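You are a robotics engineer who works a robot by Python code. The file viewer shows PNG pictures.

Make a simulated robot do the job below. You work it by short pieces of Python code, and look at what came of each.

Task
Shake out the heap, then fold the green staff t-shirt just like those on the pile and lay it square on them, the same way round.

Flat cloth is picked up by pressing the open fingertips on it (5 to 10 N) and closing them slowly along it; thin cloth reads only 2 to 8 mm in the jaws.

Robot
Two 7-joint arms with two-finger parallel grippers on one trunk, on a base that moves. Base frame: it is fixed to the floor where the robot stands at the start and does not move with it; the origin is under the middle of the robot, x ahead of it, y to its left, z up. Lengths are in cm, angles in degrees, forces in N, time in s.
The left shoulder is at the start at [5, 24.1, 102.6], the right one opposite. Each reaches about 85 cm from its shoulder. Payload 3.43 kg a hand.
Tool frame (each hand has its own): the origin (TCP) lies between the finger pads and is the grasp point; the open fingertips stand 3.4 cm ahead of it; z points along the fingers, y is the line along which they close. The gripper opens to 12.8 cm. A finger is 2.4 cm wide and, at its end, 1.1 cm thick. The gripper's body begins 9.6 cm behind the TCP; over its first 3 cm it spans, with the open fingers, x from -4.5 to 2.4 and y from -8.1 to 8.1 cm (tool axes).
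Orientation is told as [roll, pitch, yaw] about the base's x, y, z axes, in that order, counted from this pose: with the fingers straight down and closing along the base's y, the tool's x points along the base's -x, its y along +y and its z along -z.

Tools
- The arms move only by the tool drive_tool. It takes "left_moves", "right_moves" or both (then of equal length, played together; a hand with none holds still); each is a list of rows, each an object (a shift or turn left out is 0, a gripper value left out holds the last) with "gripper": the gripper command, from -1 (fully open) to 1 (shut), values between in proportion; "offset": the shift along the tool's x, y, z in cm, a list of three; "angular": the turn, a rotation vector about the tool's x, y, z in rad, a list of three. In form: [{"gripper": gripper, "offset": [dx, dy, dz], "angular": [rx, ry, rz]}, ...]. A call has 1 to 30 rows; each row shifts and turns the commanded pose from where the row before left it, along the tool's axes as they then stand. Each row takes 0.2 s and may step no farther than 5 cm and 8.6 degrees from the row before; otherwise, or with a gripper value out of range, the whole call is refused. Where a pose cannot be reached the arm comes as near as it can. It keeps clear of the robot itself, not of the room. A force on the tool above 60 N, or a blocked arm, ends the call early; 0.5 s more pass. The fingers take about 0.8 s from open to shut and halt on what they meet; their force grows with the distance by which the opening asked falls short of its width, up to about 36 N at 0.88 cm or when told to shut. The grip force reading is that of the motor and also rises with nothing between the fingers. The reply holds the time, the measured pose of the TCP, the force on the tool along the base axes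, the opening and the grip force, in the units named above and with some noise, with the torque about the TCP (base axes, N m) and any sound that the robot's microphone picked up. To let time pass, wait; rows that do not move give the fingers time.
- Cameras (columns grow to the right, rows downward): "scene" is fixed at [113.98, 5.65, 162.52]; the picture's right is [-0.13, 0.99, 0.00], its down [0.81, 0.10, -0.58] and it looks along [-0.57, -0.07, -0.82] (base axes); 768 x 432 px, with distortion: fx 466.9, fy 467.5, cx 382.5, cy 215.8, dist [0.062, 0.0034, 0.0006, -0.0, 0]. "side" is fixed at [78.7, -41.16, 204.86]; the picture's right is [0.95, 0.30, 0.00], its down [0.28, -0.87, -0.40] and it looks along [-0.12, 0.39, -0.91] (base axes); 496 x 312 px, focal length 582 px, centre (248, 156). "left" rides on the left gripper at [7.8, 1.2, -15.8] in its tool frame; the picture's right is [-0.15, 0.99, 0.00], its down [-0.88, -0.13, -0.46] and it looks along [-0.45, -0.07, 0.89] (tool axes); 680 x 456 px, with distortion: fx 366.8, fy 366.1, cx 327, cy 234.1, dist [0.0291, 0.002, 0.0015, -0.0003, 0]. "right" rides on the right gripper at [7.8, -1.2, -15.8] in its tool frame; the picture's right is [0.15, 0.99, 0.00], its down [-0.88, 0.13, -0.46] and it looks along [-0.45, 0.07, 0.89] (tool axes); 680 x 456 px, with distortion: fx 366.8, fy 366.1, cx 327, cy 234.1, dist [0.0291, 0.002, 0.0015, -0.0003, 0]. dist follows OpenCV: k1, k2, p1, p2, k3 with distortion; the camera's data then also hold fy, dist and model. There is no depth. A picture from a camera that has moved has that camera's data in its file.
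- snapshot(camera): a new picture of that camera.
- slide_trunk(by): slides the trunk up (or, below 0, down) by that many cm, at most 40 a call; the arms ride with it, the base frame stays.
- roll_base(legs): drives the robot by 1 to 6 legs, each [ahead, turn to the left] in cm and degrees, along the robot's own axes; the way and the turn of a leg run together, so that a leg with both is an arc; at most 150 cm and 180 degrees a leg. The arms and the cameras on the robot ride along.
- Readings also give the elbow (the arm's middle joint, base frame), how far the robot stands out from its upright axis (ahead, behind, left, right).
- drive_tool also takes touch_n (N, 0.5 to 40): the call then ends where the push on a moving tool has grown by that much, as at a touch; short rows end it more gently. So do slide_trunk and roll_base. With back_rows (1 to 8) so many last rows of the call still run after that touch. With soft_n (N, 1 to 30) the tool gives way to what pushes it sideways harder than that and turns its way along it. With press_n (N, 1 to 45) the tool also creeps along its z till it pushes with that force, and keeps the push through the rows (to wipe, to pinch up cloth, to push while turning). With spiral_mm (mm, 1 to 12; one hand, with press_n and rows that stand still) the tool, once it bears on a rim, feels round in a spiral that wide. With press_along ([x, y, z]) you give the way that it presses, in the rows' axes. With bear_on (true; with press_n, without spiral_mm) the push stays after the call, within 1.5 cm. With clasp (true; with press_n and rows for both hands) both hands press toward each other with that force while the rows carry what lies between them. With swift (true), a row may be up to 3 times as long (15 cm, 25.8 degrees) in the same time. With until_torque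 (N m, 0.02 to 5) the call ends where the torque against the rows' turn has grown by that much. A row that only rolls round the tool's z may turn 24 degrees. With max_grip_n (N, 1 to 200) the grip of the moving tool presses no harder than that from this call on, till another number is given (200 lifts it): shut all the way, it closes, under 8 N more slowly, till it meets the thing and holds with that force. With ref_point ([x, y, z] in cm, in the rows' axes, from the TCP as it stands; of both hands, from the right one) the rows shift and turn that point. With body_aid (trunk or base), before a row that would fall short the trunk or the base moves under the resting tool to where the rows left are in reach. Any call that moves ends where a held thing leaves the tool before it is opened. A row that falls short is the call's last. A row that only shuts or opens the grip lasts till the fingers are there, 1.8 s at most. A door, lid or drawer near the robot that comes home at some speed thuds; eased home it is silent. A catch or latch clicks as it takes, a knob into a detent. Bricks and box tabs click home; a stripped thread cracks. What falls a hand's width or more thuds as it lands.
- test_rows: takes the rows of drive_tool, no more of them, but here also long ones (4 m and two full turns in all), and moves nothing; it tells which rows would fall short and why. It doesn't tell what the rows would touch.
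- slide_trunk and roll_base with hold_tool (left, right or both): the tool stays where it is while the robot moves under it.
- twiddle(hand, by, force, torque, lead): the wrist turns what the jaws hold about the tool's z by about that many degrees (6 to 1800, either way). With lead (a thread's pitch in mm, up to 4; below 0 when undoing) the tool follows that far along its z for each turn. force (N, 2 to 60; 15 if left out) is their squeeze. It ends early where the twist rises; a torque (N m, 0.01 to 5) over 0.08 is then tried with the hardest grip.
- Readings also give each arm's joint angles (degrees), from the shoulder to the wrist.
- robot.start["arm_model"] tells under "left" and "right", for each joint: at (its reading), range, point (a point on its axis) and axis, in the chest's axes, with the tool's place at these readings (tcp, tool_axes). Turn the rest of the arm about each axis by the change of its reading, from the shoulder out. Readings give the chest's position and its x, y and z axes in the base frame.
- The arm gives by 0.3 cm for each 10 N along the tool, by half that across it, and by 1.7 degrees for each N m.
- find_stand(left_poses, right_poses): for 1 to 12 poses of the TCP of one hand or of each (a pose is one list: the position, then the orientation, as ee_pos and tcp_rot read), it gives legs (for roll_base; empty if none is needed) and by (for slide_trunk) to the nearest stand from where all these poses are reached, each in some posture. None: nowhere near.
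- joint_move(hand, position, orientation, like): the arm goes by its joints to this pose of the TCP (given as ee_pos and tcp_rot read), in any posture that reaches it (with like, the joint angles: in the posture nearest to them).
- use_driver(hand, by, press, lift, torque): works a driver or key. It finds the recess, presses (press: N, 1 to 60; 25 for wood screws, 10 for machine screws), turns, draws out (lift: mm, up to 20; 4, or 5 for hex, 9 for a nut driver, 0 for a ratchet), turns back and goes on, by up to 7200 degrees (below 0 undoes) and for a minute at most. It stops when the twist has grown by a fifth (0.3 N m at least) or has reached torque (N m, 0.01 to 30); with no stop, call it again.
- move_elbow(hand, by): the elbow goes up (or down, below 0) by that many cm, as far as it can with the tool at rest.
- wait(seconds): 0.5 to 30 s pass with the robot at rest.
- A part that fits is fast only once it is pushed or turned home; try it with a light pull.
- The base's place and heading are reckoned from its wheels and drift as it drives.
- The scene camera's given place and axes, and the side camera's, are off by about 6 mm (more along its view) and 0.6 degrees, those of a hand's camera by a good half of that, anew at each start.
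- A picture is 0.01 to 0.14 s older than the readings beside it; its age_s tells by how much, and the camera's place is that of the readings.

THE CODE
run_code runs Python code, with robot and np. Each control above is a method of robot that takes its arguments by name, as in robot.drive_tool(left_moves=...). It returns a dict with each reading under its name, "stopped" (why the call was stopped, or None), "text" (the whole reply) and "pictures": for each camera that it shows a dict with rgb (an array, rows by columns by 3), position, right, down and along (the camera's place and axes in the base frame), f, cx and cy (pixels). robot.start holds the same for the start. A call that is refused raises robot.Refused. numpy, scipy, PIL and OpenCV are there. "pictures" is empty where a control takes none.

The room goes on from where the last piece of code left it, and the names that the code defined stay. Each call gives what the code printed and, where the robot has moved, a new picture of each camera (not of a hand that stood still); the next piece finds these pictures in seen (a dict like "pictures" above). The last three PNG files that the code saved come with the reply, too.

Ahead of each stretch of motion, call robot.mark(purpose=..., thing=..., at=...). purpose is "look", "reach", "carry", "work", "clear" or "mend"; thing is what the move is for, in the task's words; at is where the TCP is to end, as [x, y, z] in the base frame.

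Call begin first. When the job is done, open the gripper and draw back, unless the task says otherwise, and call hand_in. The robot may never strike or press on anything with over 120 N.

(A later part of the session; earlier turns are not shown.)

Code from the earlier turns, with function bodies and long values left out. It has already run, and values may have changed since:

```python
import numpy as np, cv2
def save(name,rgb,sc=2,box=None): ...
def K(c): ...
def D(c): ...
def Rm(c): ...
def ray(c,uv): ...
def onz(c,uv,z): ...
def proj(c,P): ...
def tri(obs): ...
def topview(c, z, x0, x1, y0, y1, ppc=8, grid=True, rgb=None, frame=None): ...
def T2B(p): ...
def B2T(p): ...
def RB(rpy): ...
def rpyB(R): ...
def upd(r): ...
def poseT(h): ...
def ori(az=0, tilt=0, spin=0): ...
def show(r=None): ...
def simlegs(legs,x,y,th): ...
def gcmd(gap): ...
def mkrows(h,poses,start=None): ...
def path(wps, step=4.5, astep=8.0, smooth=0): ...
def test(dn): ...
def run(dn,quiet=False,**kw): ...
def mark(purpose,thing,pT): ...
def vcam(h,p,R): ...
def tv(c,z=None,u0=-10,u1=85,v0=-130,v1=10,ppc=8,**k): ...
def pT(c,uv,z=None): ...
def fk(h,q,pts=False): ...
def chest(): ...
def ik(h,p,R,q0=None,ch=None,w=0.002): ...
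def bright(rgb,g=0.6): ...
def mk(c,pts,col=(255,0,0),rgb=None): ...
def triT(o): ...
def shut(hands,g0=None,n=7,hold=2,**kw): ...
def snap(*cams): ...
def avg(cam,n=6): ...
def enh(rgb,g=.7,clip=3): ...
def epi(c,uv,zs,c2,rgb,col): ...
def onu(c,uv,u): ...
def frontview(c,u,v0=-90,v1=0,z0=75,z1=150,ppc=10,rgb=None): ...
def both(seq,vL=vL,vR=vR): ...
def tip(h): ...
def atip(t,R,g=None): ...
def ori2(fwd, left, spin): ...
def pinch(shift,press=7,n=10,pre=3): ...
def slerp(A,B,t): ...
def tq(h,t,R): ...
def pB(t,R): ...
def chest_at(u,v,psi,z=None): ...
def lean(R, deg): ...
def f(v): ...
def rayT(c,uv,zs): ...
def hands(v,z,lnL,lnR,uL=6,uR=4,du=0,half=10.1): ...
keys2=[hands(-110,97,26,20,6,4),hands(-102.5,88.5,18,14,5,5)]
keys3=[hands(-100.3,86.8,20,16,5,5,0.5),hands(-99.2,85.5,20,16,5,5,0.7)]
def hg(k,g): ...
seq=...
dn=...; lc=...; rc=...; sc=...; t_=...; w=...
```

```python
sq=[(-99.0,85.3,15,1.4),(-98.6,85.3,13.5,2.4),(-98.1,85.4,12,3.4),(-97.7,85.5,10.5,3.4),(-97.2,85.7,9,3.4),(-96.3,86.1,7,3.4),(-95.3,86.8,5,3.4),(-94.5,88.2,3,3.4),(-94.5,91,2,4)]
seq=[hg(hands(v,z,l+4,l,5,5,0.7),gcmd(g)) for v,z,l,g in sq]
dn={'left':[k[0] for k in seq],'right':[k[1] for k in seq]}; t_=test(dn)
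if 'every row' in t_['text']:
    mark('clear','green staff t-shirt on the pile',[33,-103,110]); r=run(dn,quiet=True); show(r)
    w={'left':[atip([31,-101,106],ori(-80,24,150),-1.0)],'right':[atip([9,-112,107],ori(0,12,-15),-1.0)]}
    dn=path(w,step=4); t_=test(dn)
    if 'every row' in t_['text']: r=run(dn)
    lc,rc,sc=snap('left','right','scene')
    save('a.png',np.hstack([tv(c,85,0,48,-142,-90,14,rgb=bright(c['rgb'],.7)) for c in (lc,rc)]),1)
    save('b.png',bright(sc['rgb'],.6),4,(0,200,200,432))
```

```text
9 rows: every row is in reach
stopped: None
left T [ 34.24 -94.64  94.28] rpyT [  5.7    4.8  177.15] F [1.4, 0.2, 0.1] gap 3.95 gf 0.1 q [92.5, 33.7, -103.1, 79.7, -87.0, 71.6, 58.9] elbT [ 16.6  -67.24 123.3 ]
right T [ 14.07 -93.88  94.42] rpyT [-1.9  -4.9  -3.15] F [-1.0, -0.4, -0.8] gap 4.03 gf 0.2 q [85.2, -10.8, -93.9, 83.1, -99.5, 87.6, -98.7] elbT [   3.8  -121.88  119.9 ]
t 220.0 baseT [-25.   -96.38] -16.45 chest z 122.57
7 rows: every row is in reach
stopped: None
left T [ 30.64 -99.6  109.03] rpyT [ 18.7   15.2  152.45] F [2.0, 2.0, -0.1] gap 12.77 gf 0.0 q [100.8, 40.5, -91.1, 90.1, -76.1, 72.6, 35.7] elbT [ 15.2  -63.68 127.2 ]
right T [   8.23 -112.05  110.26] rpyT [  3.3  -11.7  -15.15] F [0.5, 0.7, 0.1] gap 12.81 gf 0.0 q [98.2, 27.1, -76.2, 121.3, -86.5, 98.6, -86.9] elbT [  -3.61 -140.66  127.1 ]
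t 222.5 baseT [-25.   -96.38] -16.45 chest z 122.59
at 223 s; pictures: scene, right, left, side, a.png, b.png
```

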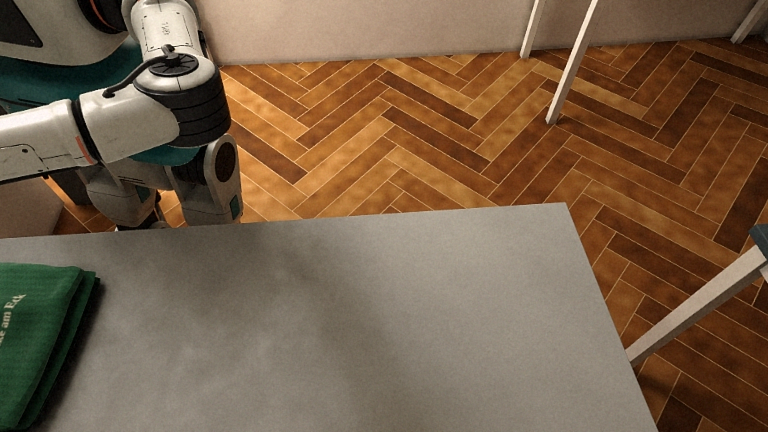

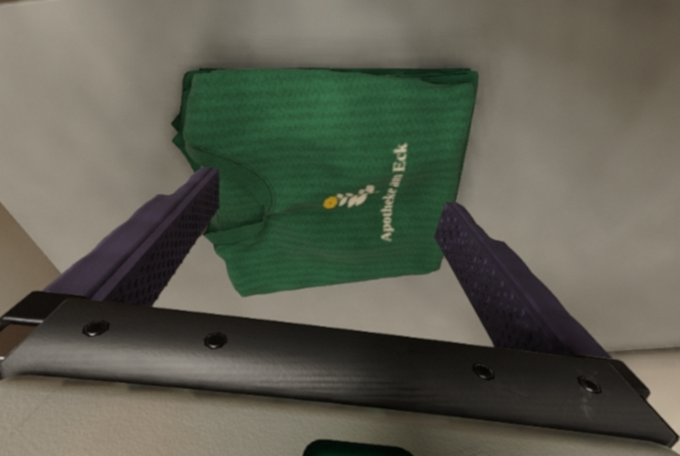

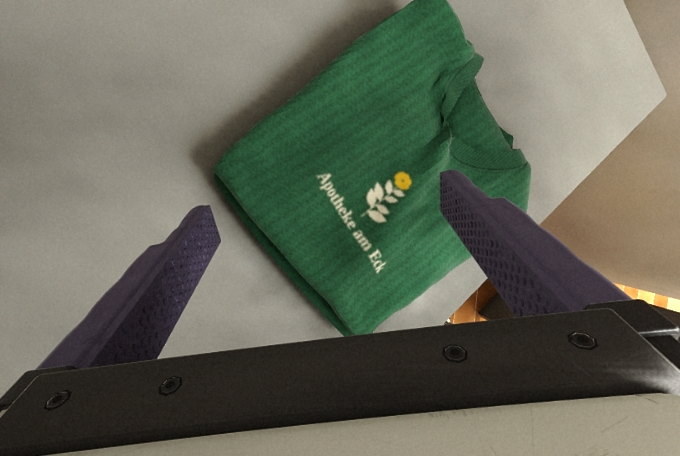

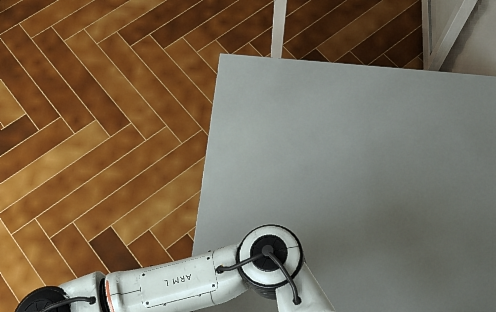

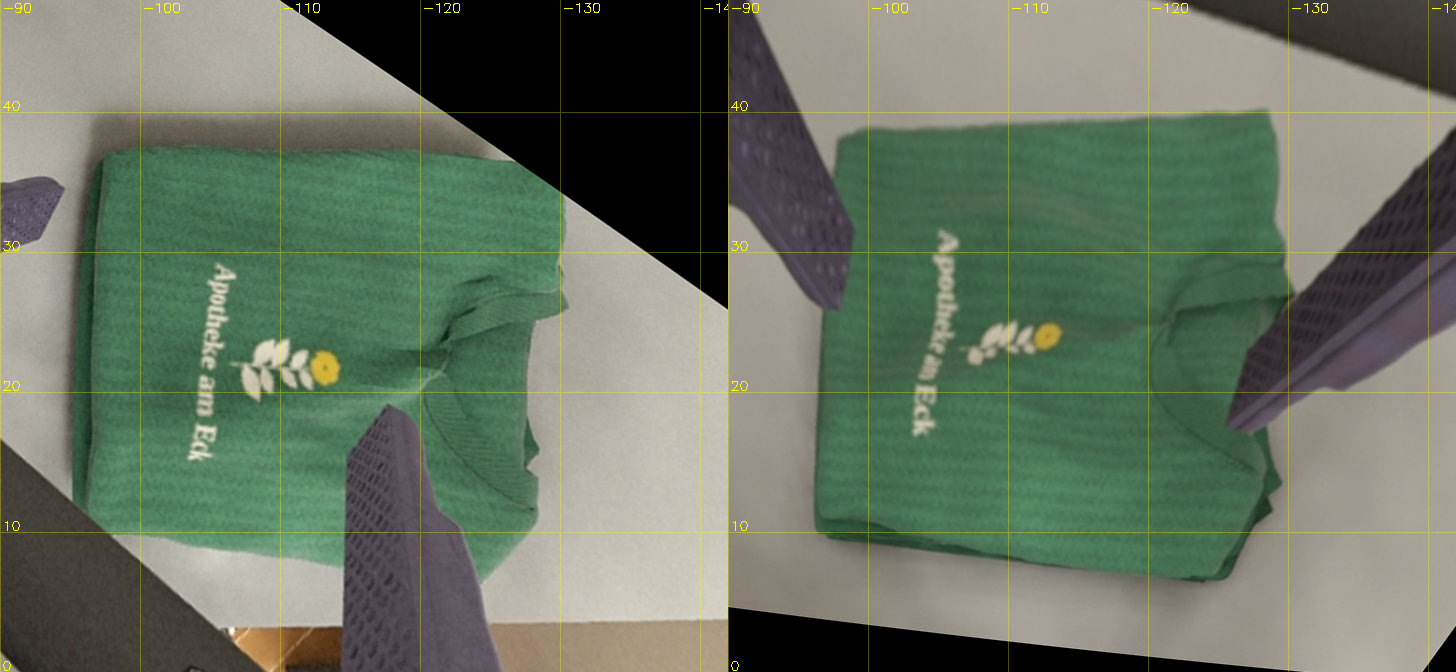

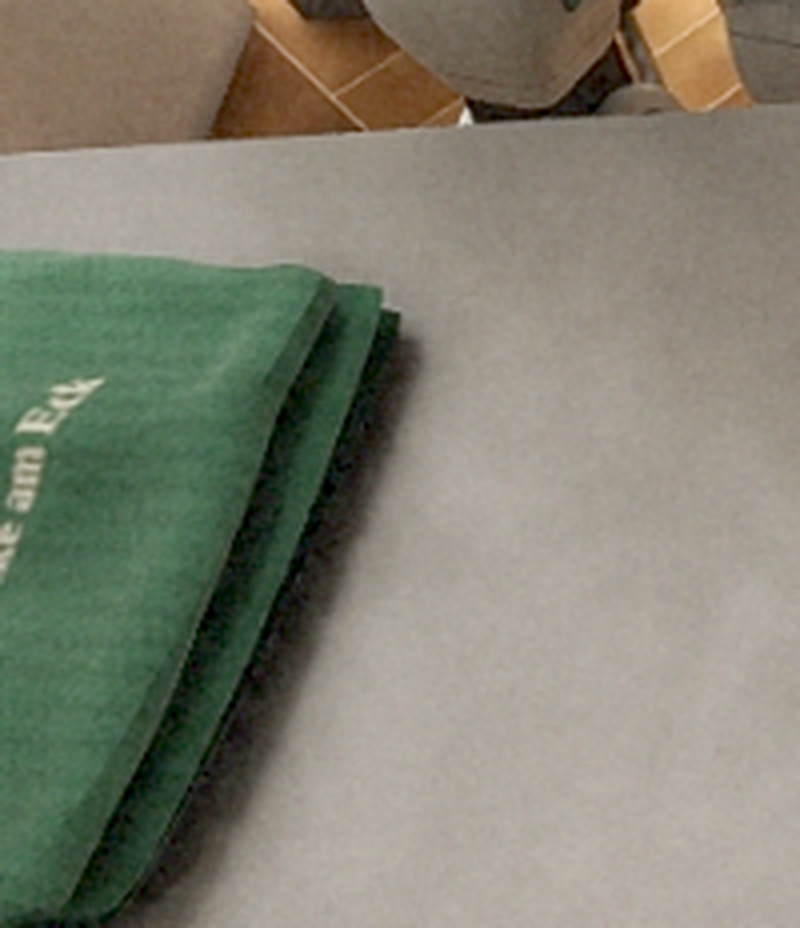

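```python
from PIL import Image
import numpy as np
pics={}
for cam in ['scene','side','left','right']:
    r=robot.snapshot(camera=cam)
    pics[cam]=r['pictures'][cam]
    print(cam,pics[cam]['rgb'].shape)
print(r['text'][:1500])
a=Image.fromarray(pics['scene']['rgb'].astype(np.uint8)).resize((1536,864),Image.LANCZOS); a.save('/tmp/f_scene.png')
Image.fromarray(pics['left']['rgb'].astype(np.uint8)).resize((1360,912),Image.LANCZOS).save('/tmp/f_left.png')
Image.fromarray(pics['right']['rgb'].astype(np.uint8)).resize((1360,912),Image.LANCZOS).save('/tmp/f_right.png')
```

```text
scene (432, 768, 3)
side (312, 496, 3)
left (456, 680, 3)
right (456, 680, 3)
taken
at 223 s; pictures: f_scene.png, f_left.png, f_right.png
```

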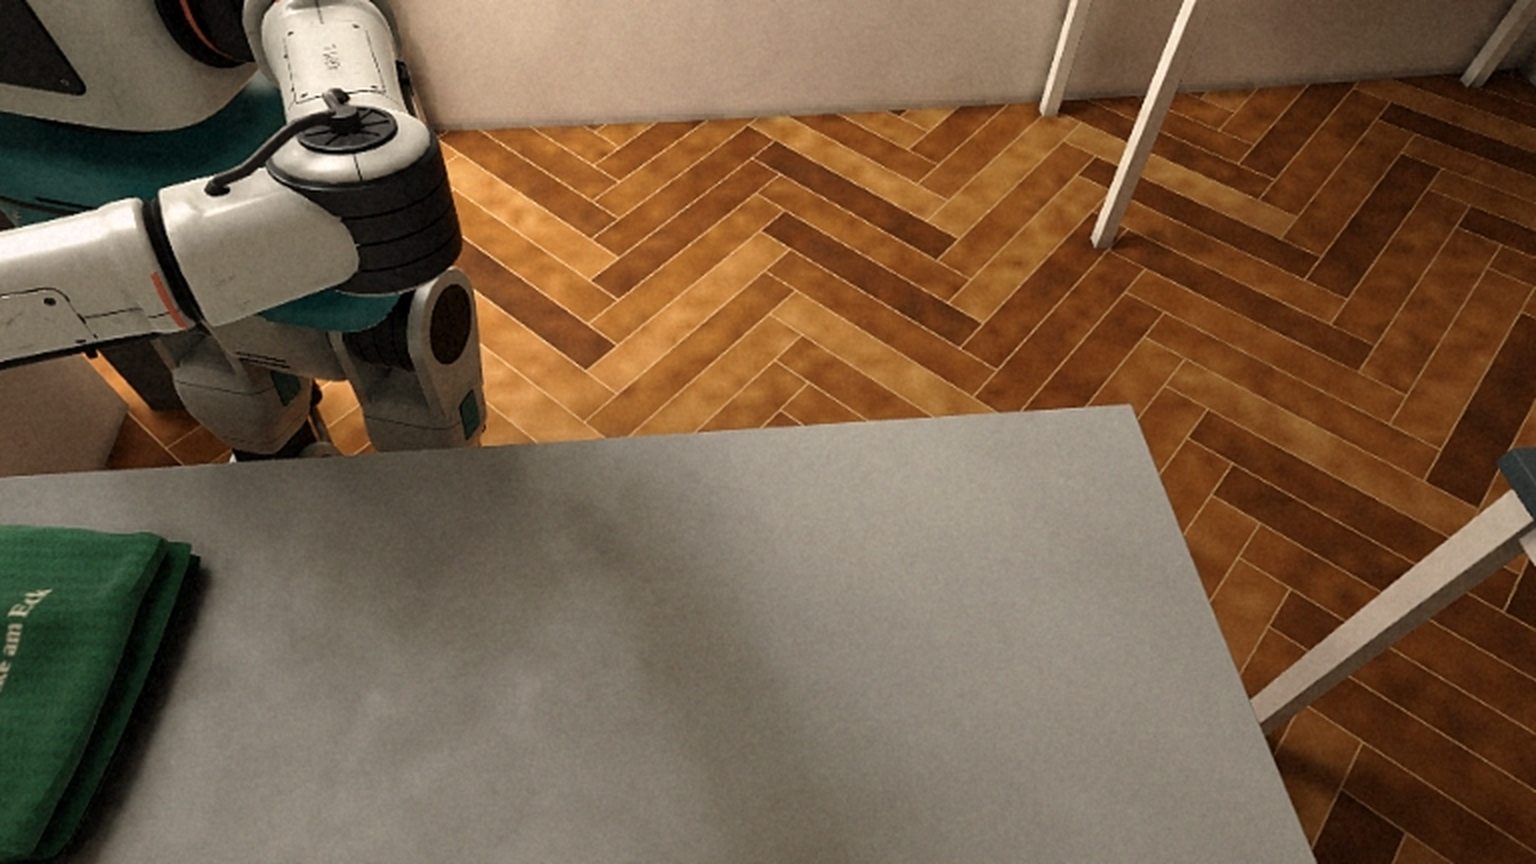

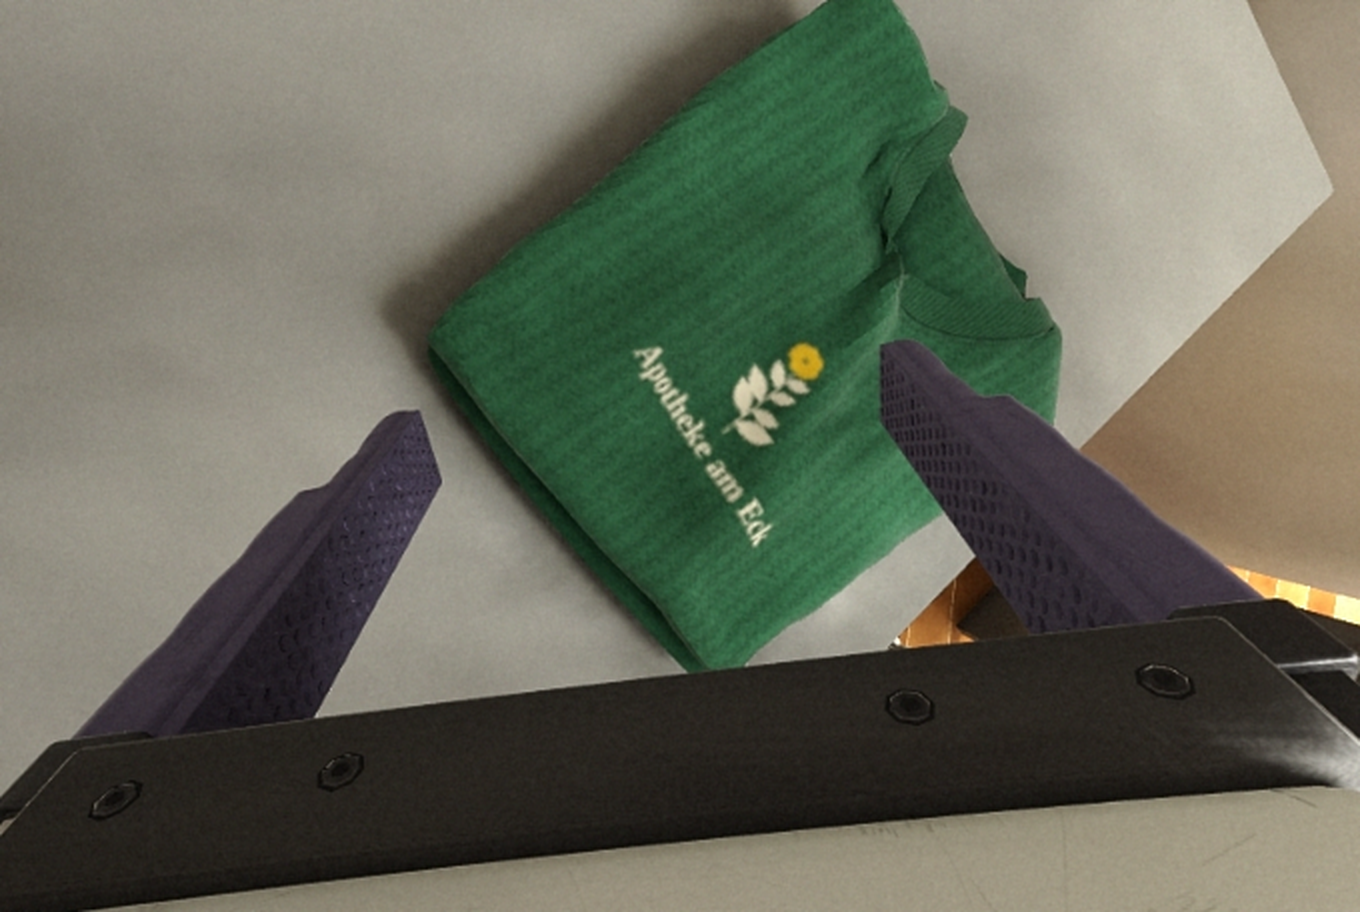

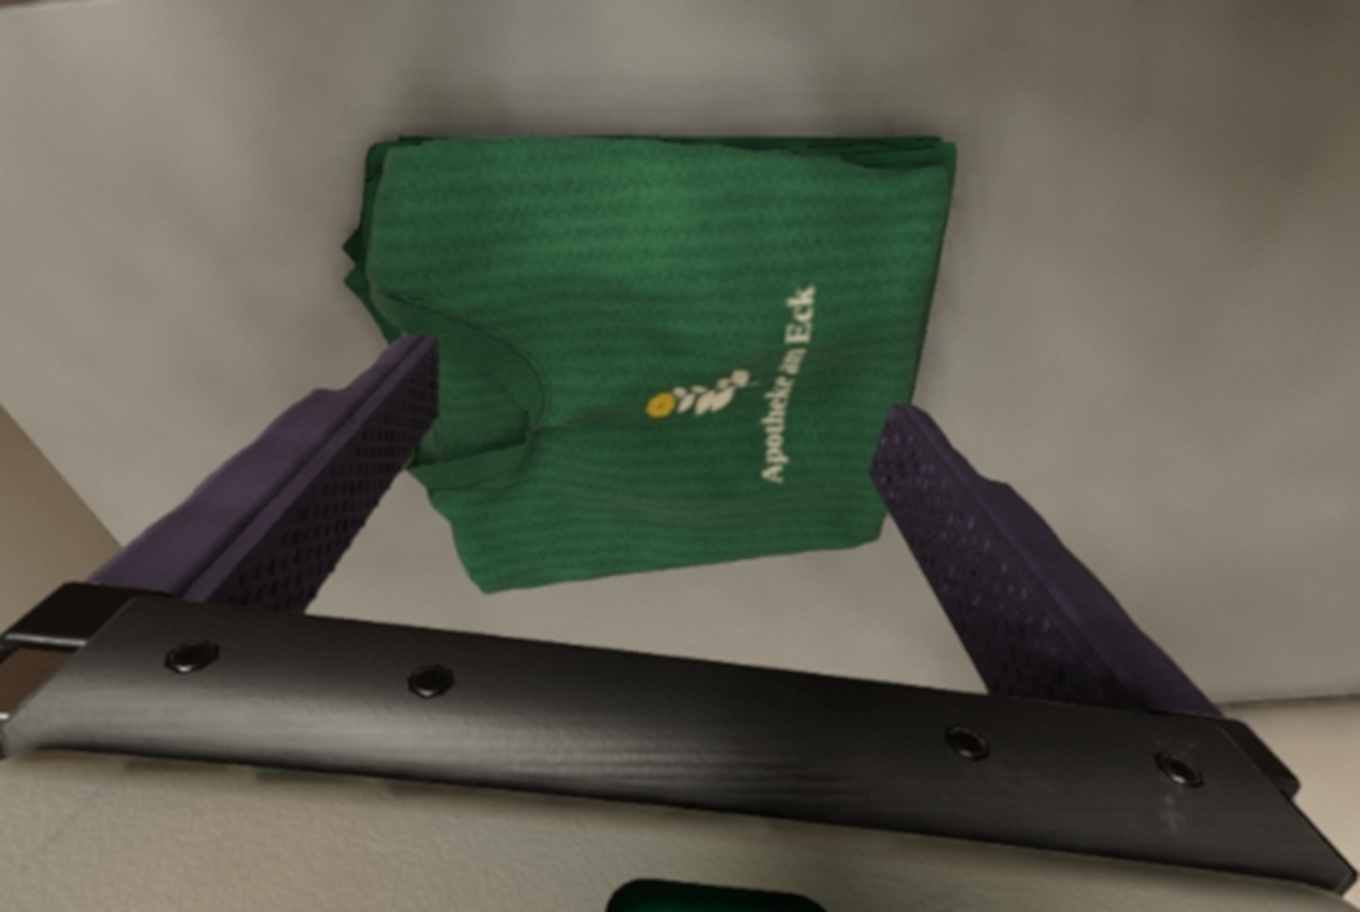

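Request:
hand_in()

```text
Handed in.
```

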